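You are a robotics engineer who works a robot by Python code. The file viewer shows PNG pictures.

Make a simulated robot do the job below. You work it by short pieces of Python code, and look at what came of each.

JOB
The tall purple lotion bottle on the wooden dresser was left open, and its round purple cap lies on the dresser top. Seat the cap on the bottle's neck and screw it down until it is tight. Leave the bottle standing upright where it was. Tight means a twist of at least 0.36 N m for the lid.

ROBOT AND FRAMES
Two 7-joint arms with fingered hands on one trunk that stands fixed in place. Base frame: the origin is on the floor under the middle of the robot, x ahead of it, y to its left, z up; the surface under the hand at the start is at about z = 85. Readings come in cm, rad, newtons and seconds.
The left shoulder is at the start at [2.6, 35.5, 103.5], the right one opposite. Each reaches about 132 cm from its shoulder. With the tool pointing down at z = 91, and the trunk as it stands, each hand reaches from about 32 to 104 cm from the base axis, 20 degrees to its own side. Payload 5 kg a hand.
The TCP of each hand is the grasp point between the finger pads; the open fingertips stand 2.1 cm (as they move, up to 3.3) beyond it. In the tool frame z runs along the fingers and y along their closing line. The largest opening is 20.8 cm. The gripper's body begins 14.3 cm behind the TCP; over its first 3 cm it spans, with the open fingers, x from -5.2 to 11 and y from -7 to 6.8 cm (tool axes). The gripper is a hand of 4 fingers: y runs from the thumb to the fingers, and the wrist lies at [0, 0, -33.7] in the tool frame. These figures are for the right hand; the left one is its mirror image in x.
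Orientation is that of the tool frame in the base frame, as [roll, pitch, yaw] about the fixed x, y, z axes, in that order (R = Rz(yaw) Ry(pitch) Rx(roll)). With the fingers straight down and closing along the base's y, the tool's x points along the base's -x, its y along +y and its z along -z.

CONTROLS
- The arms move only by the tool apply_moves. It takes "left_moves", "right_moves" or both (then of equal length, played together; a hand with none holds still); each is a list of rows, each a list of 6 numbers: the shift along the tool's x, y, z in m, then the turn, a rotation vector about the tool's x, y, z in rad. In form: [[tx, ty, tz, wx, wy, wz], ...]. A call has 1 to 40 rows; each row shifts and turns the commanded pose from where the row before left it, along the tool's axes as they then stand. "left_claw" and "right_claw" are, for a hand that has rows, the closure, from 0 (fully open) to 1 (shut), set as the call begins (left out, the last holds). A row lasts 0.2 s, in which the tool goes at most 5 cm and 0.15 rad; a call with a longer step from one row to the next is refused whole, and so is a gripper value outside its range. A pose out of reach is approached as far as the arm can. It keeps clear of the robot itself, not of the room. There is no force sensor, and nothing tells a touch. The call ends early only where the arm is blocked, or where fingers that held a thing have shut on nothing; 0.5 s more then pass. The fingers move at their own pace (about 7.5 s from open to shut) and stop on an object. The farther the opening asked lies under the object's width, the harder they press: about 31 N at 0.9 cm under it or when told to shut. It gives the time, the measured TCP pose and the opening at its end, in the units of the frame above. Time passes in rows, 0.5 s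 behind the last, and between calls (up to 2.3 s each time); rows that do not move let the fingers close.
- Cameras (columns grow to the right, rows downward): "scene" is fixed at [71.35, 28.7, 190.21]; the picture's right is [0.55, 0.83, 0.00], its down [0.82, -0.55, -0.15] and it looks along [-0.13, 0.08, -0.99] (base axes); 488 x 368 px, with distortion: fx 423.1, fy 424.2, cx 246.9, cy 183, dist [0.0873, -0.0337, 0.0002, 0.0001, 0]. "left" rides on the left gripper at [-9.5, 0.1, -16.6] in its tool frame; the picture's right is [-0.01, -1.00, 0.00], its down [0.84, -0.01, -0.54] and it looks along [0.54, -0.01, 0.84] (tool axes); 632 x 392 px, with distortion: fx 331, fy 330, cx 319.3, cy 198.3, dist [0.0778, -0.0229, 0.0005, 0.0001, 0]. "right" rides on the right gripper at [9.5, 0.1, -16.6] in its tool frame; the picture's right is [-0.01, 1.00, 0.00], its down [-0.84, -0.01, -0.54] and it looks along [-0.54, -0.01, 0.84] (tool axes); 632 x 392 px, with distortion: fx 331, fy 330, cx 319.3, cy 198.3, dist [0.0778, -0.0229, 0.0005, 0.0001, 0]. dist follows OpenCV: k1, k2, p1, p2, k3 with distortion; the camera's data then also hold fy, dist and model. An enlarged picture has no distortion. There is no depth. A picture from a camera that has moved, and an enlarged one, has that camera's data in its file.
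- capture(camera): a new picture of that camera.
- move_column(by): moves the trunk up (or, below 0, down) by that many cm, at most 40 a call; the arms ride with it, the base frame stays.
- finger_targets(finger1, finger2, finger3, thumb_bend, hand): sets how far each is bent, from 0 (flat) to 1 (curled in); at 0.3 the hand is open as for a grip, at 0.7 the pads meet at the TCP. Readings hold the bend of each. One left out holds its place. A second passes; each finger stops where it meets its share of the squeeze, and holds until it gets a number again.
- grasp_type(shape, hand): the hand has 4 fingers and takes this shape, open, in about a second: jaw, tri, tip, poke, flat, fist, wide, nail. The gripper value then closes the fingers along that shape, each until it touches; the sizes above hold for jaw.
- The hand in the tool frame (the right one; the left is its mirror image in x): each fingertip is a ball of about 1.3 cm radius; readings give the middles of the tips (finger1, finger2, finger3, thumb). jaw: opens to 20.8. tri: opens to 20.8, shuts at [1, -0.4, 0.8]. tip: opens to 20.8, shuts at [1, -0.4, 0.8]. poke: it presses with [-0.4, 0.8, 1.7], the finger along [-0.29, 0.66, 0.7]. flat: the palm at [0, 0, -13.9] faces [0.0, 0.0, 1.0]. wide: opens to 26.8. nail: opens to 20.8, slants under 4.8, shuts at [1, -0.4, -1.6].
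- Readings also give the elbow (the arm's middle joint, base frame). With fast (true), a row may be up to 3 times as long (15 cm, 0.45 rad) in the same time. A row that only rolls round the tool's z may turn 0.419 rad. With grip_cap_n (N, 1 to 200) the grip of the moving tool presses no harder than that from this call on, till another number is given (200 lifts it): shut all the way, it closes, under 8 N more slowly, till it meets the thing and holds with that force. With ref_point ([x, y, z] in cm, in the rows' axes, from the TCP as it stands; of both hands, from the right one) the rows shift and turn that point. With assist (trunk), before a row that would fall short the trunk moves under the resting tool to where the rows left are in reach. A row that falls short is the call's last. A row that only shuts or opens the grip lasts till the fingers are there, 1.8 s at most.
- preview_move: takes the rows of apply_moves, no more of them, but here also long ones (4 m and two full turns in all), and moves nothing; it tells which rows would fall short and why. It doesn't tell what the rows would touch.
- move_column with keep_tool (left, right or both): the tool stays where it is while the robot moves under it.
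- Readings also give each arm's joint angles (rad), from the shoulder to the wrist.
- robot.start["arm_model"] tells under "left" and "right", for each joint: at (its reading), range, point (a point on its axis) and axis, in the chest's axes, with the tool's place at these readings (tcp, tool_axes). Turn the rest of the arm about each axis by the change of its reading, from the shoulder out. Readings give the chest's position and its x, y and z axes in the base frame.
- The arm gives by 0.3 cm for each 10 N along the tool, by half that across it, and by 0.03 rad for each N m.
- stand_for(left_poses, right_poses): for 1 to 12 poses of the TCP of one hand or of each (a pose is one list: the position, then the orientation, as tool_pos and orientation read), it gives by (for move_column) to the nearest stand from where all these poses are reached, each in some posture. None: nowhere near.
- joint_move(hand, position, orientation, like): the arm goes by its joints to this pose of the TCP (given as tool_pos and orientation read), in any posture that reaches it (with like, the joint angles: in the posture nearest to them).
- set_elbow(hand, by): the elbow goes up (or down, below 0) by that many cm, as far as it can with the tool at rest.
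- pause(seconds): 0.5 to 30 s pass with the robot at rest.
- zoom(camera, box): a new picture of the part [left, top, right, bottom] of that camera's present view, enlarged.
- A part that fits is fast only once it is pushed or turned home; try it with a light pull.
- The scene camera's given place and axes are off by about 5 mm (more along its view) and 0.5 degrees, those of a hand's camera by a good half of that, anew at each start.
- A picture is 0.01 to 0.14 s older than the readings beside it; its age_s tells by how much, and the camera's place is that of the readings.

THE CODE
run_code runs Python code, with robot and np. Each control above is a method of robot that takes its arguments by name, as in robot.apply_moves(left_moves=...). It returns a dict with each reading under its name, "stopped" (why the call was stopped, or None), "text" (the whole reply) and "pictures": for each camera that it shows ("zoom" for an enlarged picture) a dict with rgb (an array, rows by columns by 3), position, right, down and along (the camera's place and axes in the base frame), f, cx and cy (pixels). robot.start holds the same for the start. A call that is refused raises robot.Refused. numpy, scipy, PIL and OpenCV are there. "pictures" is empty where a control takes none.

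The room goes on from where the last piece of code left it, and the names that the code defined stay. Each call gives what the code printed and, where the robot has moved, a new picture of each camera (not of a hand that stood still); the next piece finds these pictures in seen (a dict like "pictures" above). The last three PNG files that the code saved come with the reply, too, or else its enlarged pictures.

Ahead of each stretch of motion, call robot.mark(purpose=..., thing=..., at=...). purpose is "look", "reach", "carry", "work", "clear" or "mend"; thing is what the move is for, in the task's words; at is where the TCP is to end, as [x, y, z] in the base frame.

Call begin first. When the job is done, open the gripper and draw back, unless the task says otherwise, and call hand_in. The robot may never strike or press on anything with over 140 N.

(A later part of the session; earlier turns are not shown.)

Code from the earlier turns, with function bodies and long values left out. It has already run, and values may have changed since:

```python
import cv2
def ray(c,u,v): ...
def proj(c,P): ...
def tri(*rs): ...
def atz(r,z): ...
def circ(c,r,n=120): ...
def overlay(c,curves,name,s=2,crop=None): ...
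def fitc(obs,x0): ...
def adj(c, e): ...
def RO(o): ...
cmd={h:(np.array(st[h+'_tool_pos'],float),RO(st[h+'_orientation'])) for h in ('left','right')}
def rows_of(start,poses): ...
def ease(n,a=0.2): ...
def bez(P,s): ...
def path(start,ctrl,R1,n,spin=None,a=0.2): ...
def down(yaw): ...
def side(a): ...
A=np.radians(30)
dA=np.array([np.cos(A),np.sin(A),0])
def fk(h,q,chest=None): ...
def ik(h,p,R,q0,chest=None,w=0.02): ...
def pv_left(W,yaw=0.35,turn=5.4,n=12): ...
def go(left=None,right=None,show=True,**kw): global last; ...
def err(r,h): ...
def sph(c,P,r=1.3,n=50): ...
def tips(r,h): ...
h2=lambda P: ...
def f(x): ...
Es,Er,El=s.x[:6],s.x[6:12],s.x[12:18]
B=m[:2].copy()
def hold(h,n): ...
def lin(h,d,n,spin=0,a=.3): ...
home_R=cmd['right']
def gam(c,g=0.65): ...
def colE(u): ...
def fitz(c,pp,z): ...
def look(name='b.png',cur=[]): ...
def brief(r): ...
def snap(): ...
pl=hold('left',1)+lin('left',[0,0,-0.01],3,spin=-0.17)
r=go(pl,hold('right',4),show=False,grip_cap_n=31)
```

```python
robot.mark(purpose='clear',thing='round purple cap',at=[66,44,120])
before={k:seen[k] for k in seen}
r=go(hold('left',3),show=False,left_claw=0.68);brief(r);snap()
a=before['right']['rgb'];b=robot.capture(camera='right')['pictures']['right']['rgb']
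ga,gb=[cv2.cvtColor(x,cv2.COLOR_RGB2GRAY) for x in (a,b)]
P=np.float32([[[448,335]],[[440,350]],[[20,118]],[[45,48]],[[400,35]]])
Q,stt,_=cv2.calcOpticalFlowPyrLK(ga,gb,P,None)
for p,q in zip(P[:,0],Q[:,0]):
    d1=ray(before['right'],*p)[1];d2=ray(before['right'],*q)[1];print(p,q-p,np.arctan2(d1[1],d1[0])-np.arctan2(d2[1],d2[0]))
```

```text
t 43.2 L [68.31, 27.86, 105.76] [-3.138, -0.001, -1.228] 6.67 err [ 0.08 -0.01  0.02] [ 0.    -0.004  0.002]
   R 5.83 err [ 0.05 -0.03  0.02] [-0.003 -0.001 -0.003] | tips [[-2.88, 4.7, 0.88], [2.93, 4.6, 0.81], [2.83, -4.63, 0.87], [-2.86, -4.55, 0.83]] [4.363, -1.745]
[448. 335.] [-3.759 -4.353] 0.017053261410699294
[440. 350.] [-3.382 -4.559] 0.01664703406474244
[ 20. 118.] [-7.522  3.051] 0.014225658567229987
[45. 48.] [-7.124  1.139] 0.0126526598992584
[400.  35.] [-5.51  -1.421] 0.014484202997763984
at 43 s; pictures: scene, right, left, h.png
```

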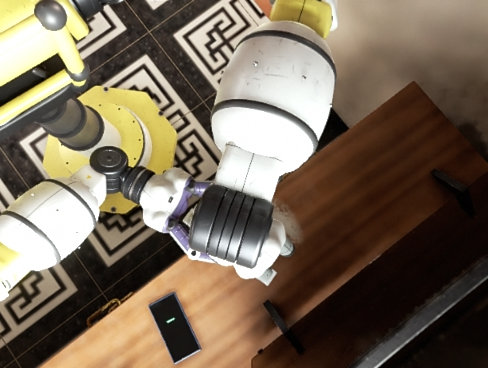

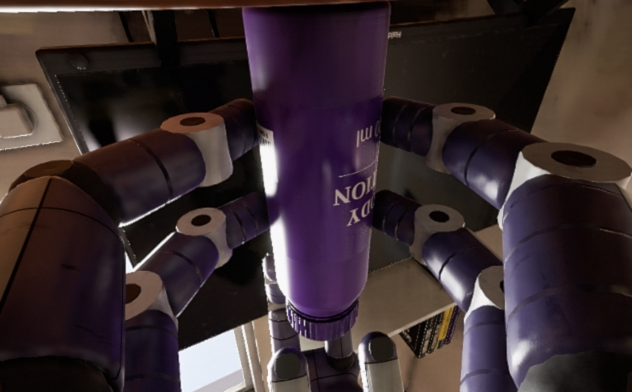

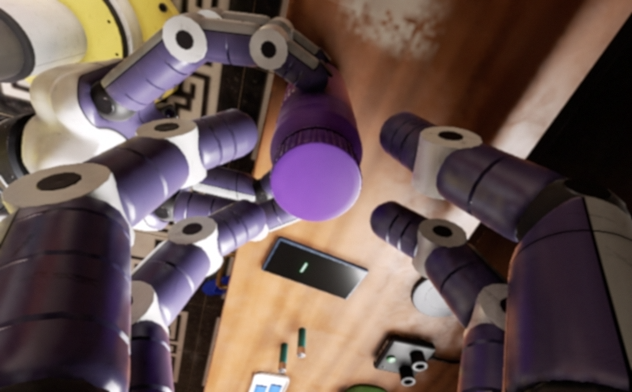

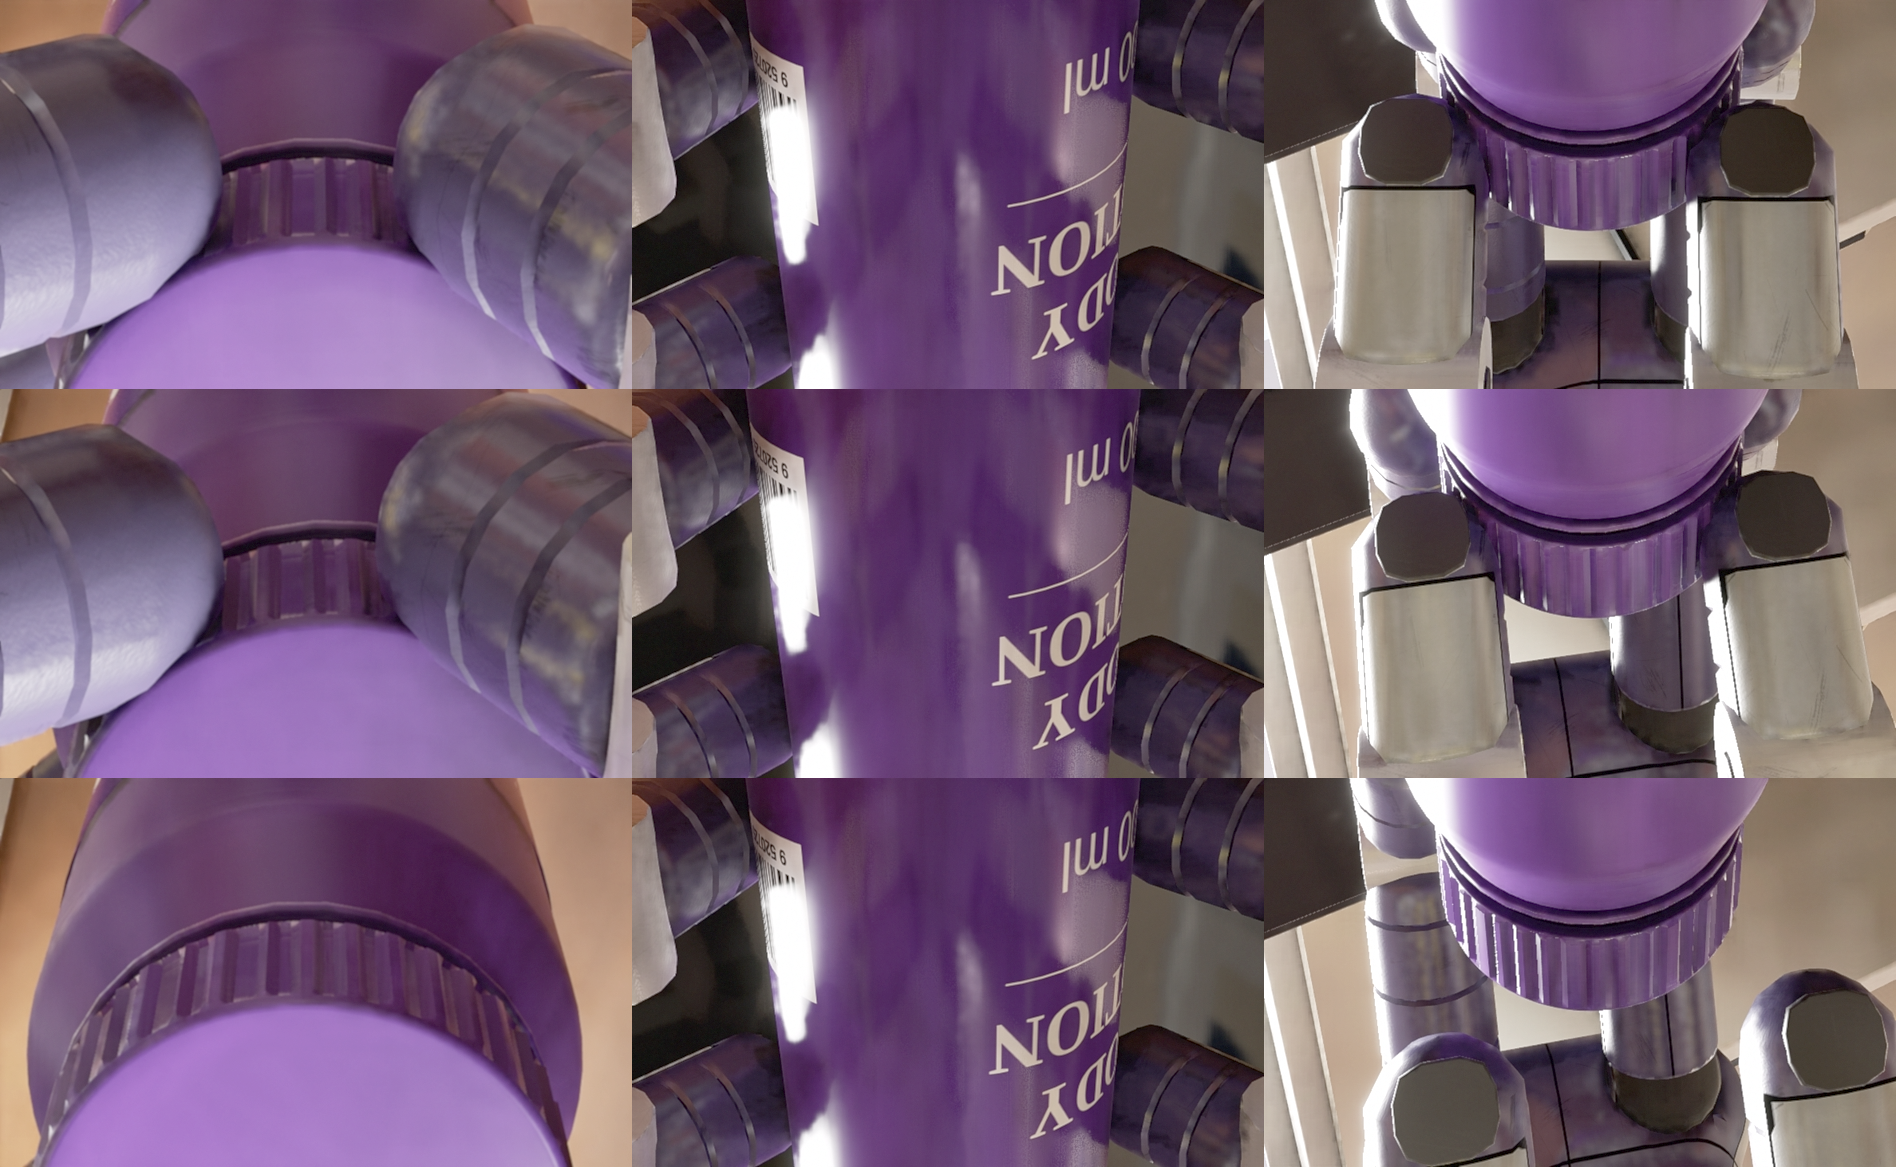

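```python
n=17
p0,R0=cmd['left']
pl=path(cmd['left'],[p0+[0,0,8],p0+[0,2,12],np.array([66,44,120.])],R0,13,a=.25);pl+=pl[-1:]*4
q0=cmd['right'][0];q1=home_R[0]
pr=hold('right',5)+path(cmd['right'],[q0+[0,0,1.0],q1+[0,0,1.0],q1],side(A),12,a=.3)
for (p,_),(q,_) in zip(pl,pr):print(np.round(p-p0,1),np.round(q-q0,1))
pv=robot.preview_move(left_moves=rows_of(cmd['left'],pl),right_moves=rows_of(cmd['right'],pr))['text'];print(pv)
if pv.startswith('every'):
    robot.mark(purpose='carry',thing='tall purple lotion bottle',at=[float(x) for x in q1])
    r=go(pl,pr,left_claw=0.4);print(err(r,'right'))
    S9=robot.zoom(camera='scene',box=[178,234,242,282])['pictures']['zoom']
    overlay(adj(S9,Es),[circ([*B,105.5],2.7,60),circ([*B,85],3.2,60)],'a.png')
```

```text
[-0.   0.   0.4] [0. 0. 0.]
[-0.   0.   1.5] [0. 0. 0.]
[-0.   0.1  3.2] [0. 0. 0.]
[-0.   0.5  5.2] [0. 0. 0.]
[-0.1  1.1  7. ] [0. 0. 0.]
[-0.2  2.1  8.6] [-0. -0.  0.]
[-0.4  3.5 10. ] [-0.  -0.1  0.2]
[-0.6  5.4 11.2] [-0.  -0.5  0.4]
[-1.   7.8 12.3] [-0.  -1.4  0.6]
[-1.4 10.8 13.2] [-0.  -2.7  0.7]
[-1.8 13.6 13.8] [-0.  -4.2  0.8]
[-2.1 15.5 14.2] [-0.  -5.7  0.7]
[-2.2 16.1 14.3] [-0.  -7.   0.6]
[-2.2 16.1 14.3] [-0.  -7.9  0.4]
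[-2.2 16.1 14.3] [-0.  -8.3  0.2]
[-2.2 16.1 14.3] [-0.  -8.4  0. ]
[-2.2 16.1 14.3] [-0.  -8.4  0. ]
every row is in reach
left fingertips at the last pose, as now bent (base frame): [[60.6, 45.2, 119.0], [62.7, 39.8, 119.1], [71.3, 42.9, 119.2], [69.4, 48.4, 119.1]]
right fingertips at the last pose, as now bent (base frame): [[66.6, 23.2, 90.7], [66.6, 23.2, 96.5], [70.6, 16.2, 96.5], [70.6, 16.2, 90.6]]
time: 46.8
left_tool_pos: [66.08, 43.94, 120.12]
left_orientation: [-3.138, 0.001, -1.228]
left_width: 12.49
left_shape: jaw
left_bend: [0.46, 0.46, 0.46, 0.46]
left_fingertips: [[-2.94, 7.51, 0.88], [2.89, 7.48, 0.84], [2.88, -7.52, 0.83], [-2.85, -7.45, 0.88]]
left_joint angles: [-0.667, 2.424, 1.215, 1.346, -0.99, 1.958, 0.965]
left_elbow: [29.47, 66.57, 134.07]
right_tool_pos: [67.87, 19.21, 93.62]
right_orientation: [-1.021, 1.571, -0.497]
right_width: 5.83
right_shape: jaw
right_bend: [0.59, 0.59, 0.6, 0.59]
right_fingertips: [[2.87, 4.07, 0.7], [-2.91, 4.07, 0.83], [-2.92, -3.99, 0.72], [3.03, -3.96, 0.8]]
right_joint angles: [1.955, 0.049, -2.079, 2.149, 0.005, -1.48, 0.599]
right_elbow: [50.82, -34.75, 120.08]
left joints allow a turn about the tool's z of: [4.014, -2.094]
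right joints allow a turn about the tool's z of: [4.363, -1.047]
trunk travel left (down, up): [-41.3, 20.8]
chest position: [0.54, 0.01, 103.47]
chest axes: [[0.9998, 0.0, -0.0219], [0.0, 1.0, 0.0], [0.0219, 0.0, 0.9998]]
(array([-0.013, -0.097, -0.05 ]), array([0., 0., 0.]))
at 47 s; pictures: scene, right, left, a.png
```

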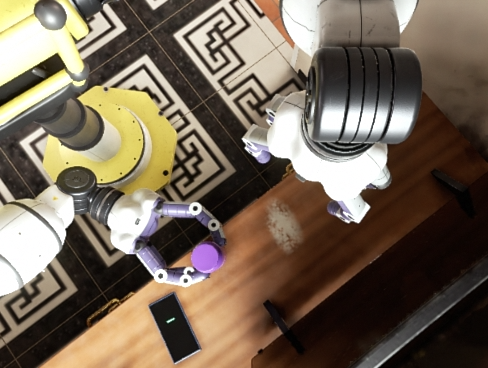

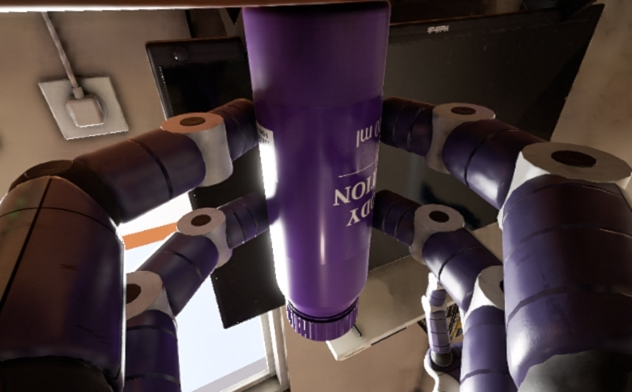

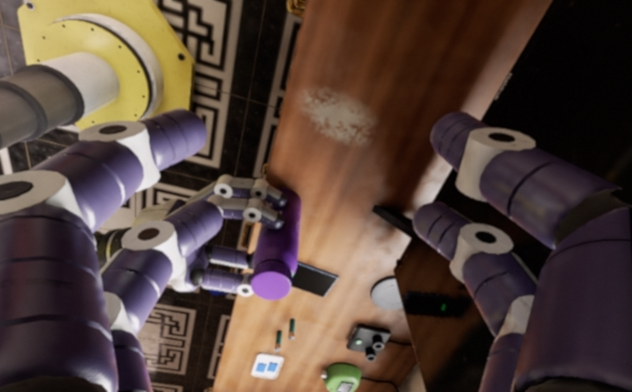

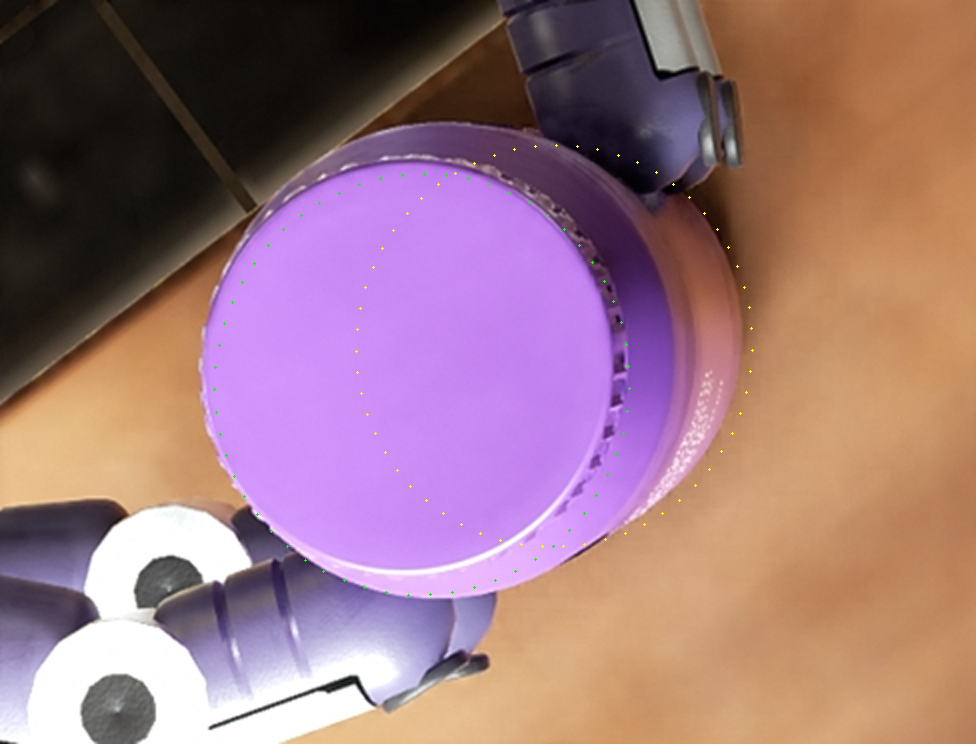

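```python
q0=cmd['right'][0];q1=q0-13*dA+[0,0,6]
pr=hold('right',6)+path(cmd['right'],[q0-7*dA,q1],side(A),10,a=.3)
pv=robot.preview_move(right_moves=rows_of(cmd['right'],pr))['text'];print(pv)
if pv.startswith('every'):
    robot.mark(purpose='clear',thing='tall purple lotion bottle',at=[float(x) for x in q1])
    r=go(right=pr,right_claw=0.35)
    robot.zoom(camera='scene',box=[178,234,242,282]);robot.zoom(camera='right',box=[220,40,420,190])
```

```text
every row is in reach
right fingertips at the last pose, as now bent (base frame): [[55.3, 16.7, 96.7], [55.3, 16.7, 102.5], [59.3, 9.7, 102.5], [59.4, 9.7, 96.6]]
time: 51.7
left_tool_pos: [66.05, 43.93, 120.15]
left_orientation: [-3.138, -0.001, -1.228]
left_width: 12.49
left_shape: jaw
left_bend: [0.46, 0.46, 0.46, 0.46]
left_fingertips: [[-2.94, 7.51, 0.88], [2.89, 7.48, 0.84], [2.88, -7.52, 0.83], [-2.85, -7.45, 0.88]]
left_joint angles: [-0.667, 2.424, 1.215, 1.346, -0.99, 1.958, 0.965]
left_elbow: [29.47, 66.57, 134.07]
right_tool_pos: [56.64, 12.55, 99.53]
right_orientation: [-2.107, 1.569, -1.583]
right_width: 13.07
right_shape: jaw
right_bend: [0.44, 0.44, 0.44, 0.45]
right_fingertips: [[2.96, 8.04, 0.83], [-2.93, 7.98, 0.79], [-2.89, -8.05, 0.79], [3.04, -7.96, 0.77]]
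right_joint angles: [2.053, 0.113, -1.979, 2.452, 0.124, -1.684, 0.569]
right_elbow: [48.99, -38.02, 124.78]
right joints allow a turn about the tool's z of: [4.363, -1.396]
trunk travel left (down, up): [-41.3, 20.8]
chest position: [0.52, 0.0, 103.46]
chest axes: [[0.9998, 0.0, -0.0218], [0.0, 1.0, 0.0001], [0.0218, -0.0001, 0.9998]]
at 52 s; pictures: scene, right, 125_zoom.png, 126_zoom.png
```

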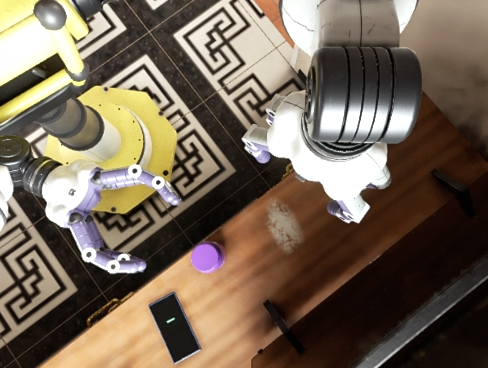

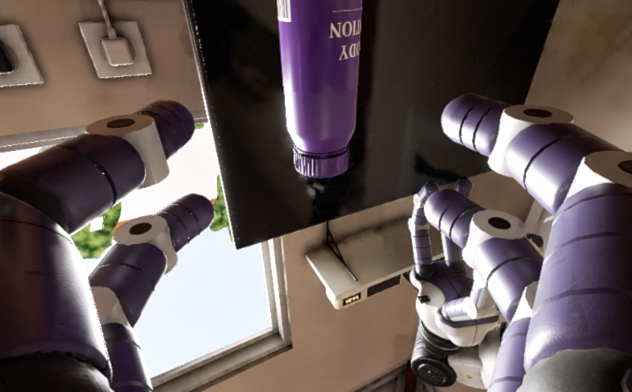

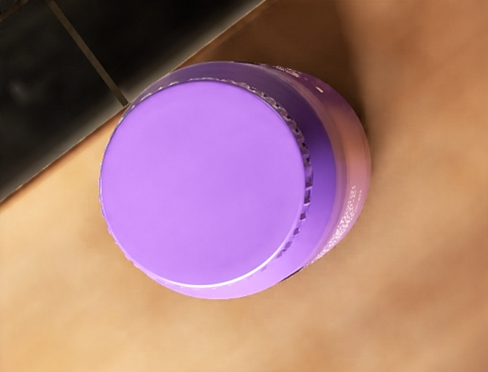

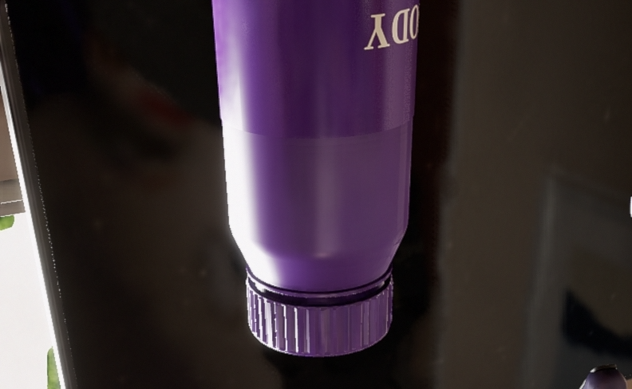

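Request:
hand_in()

```text
Handed in.
```

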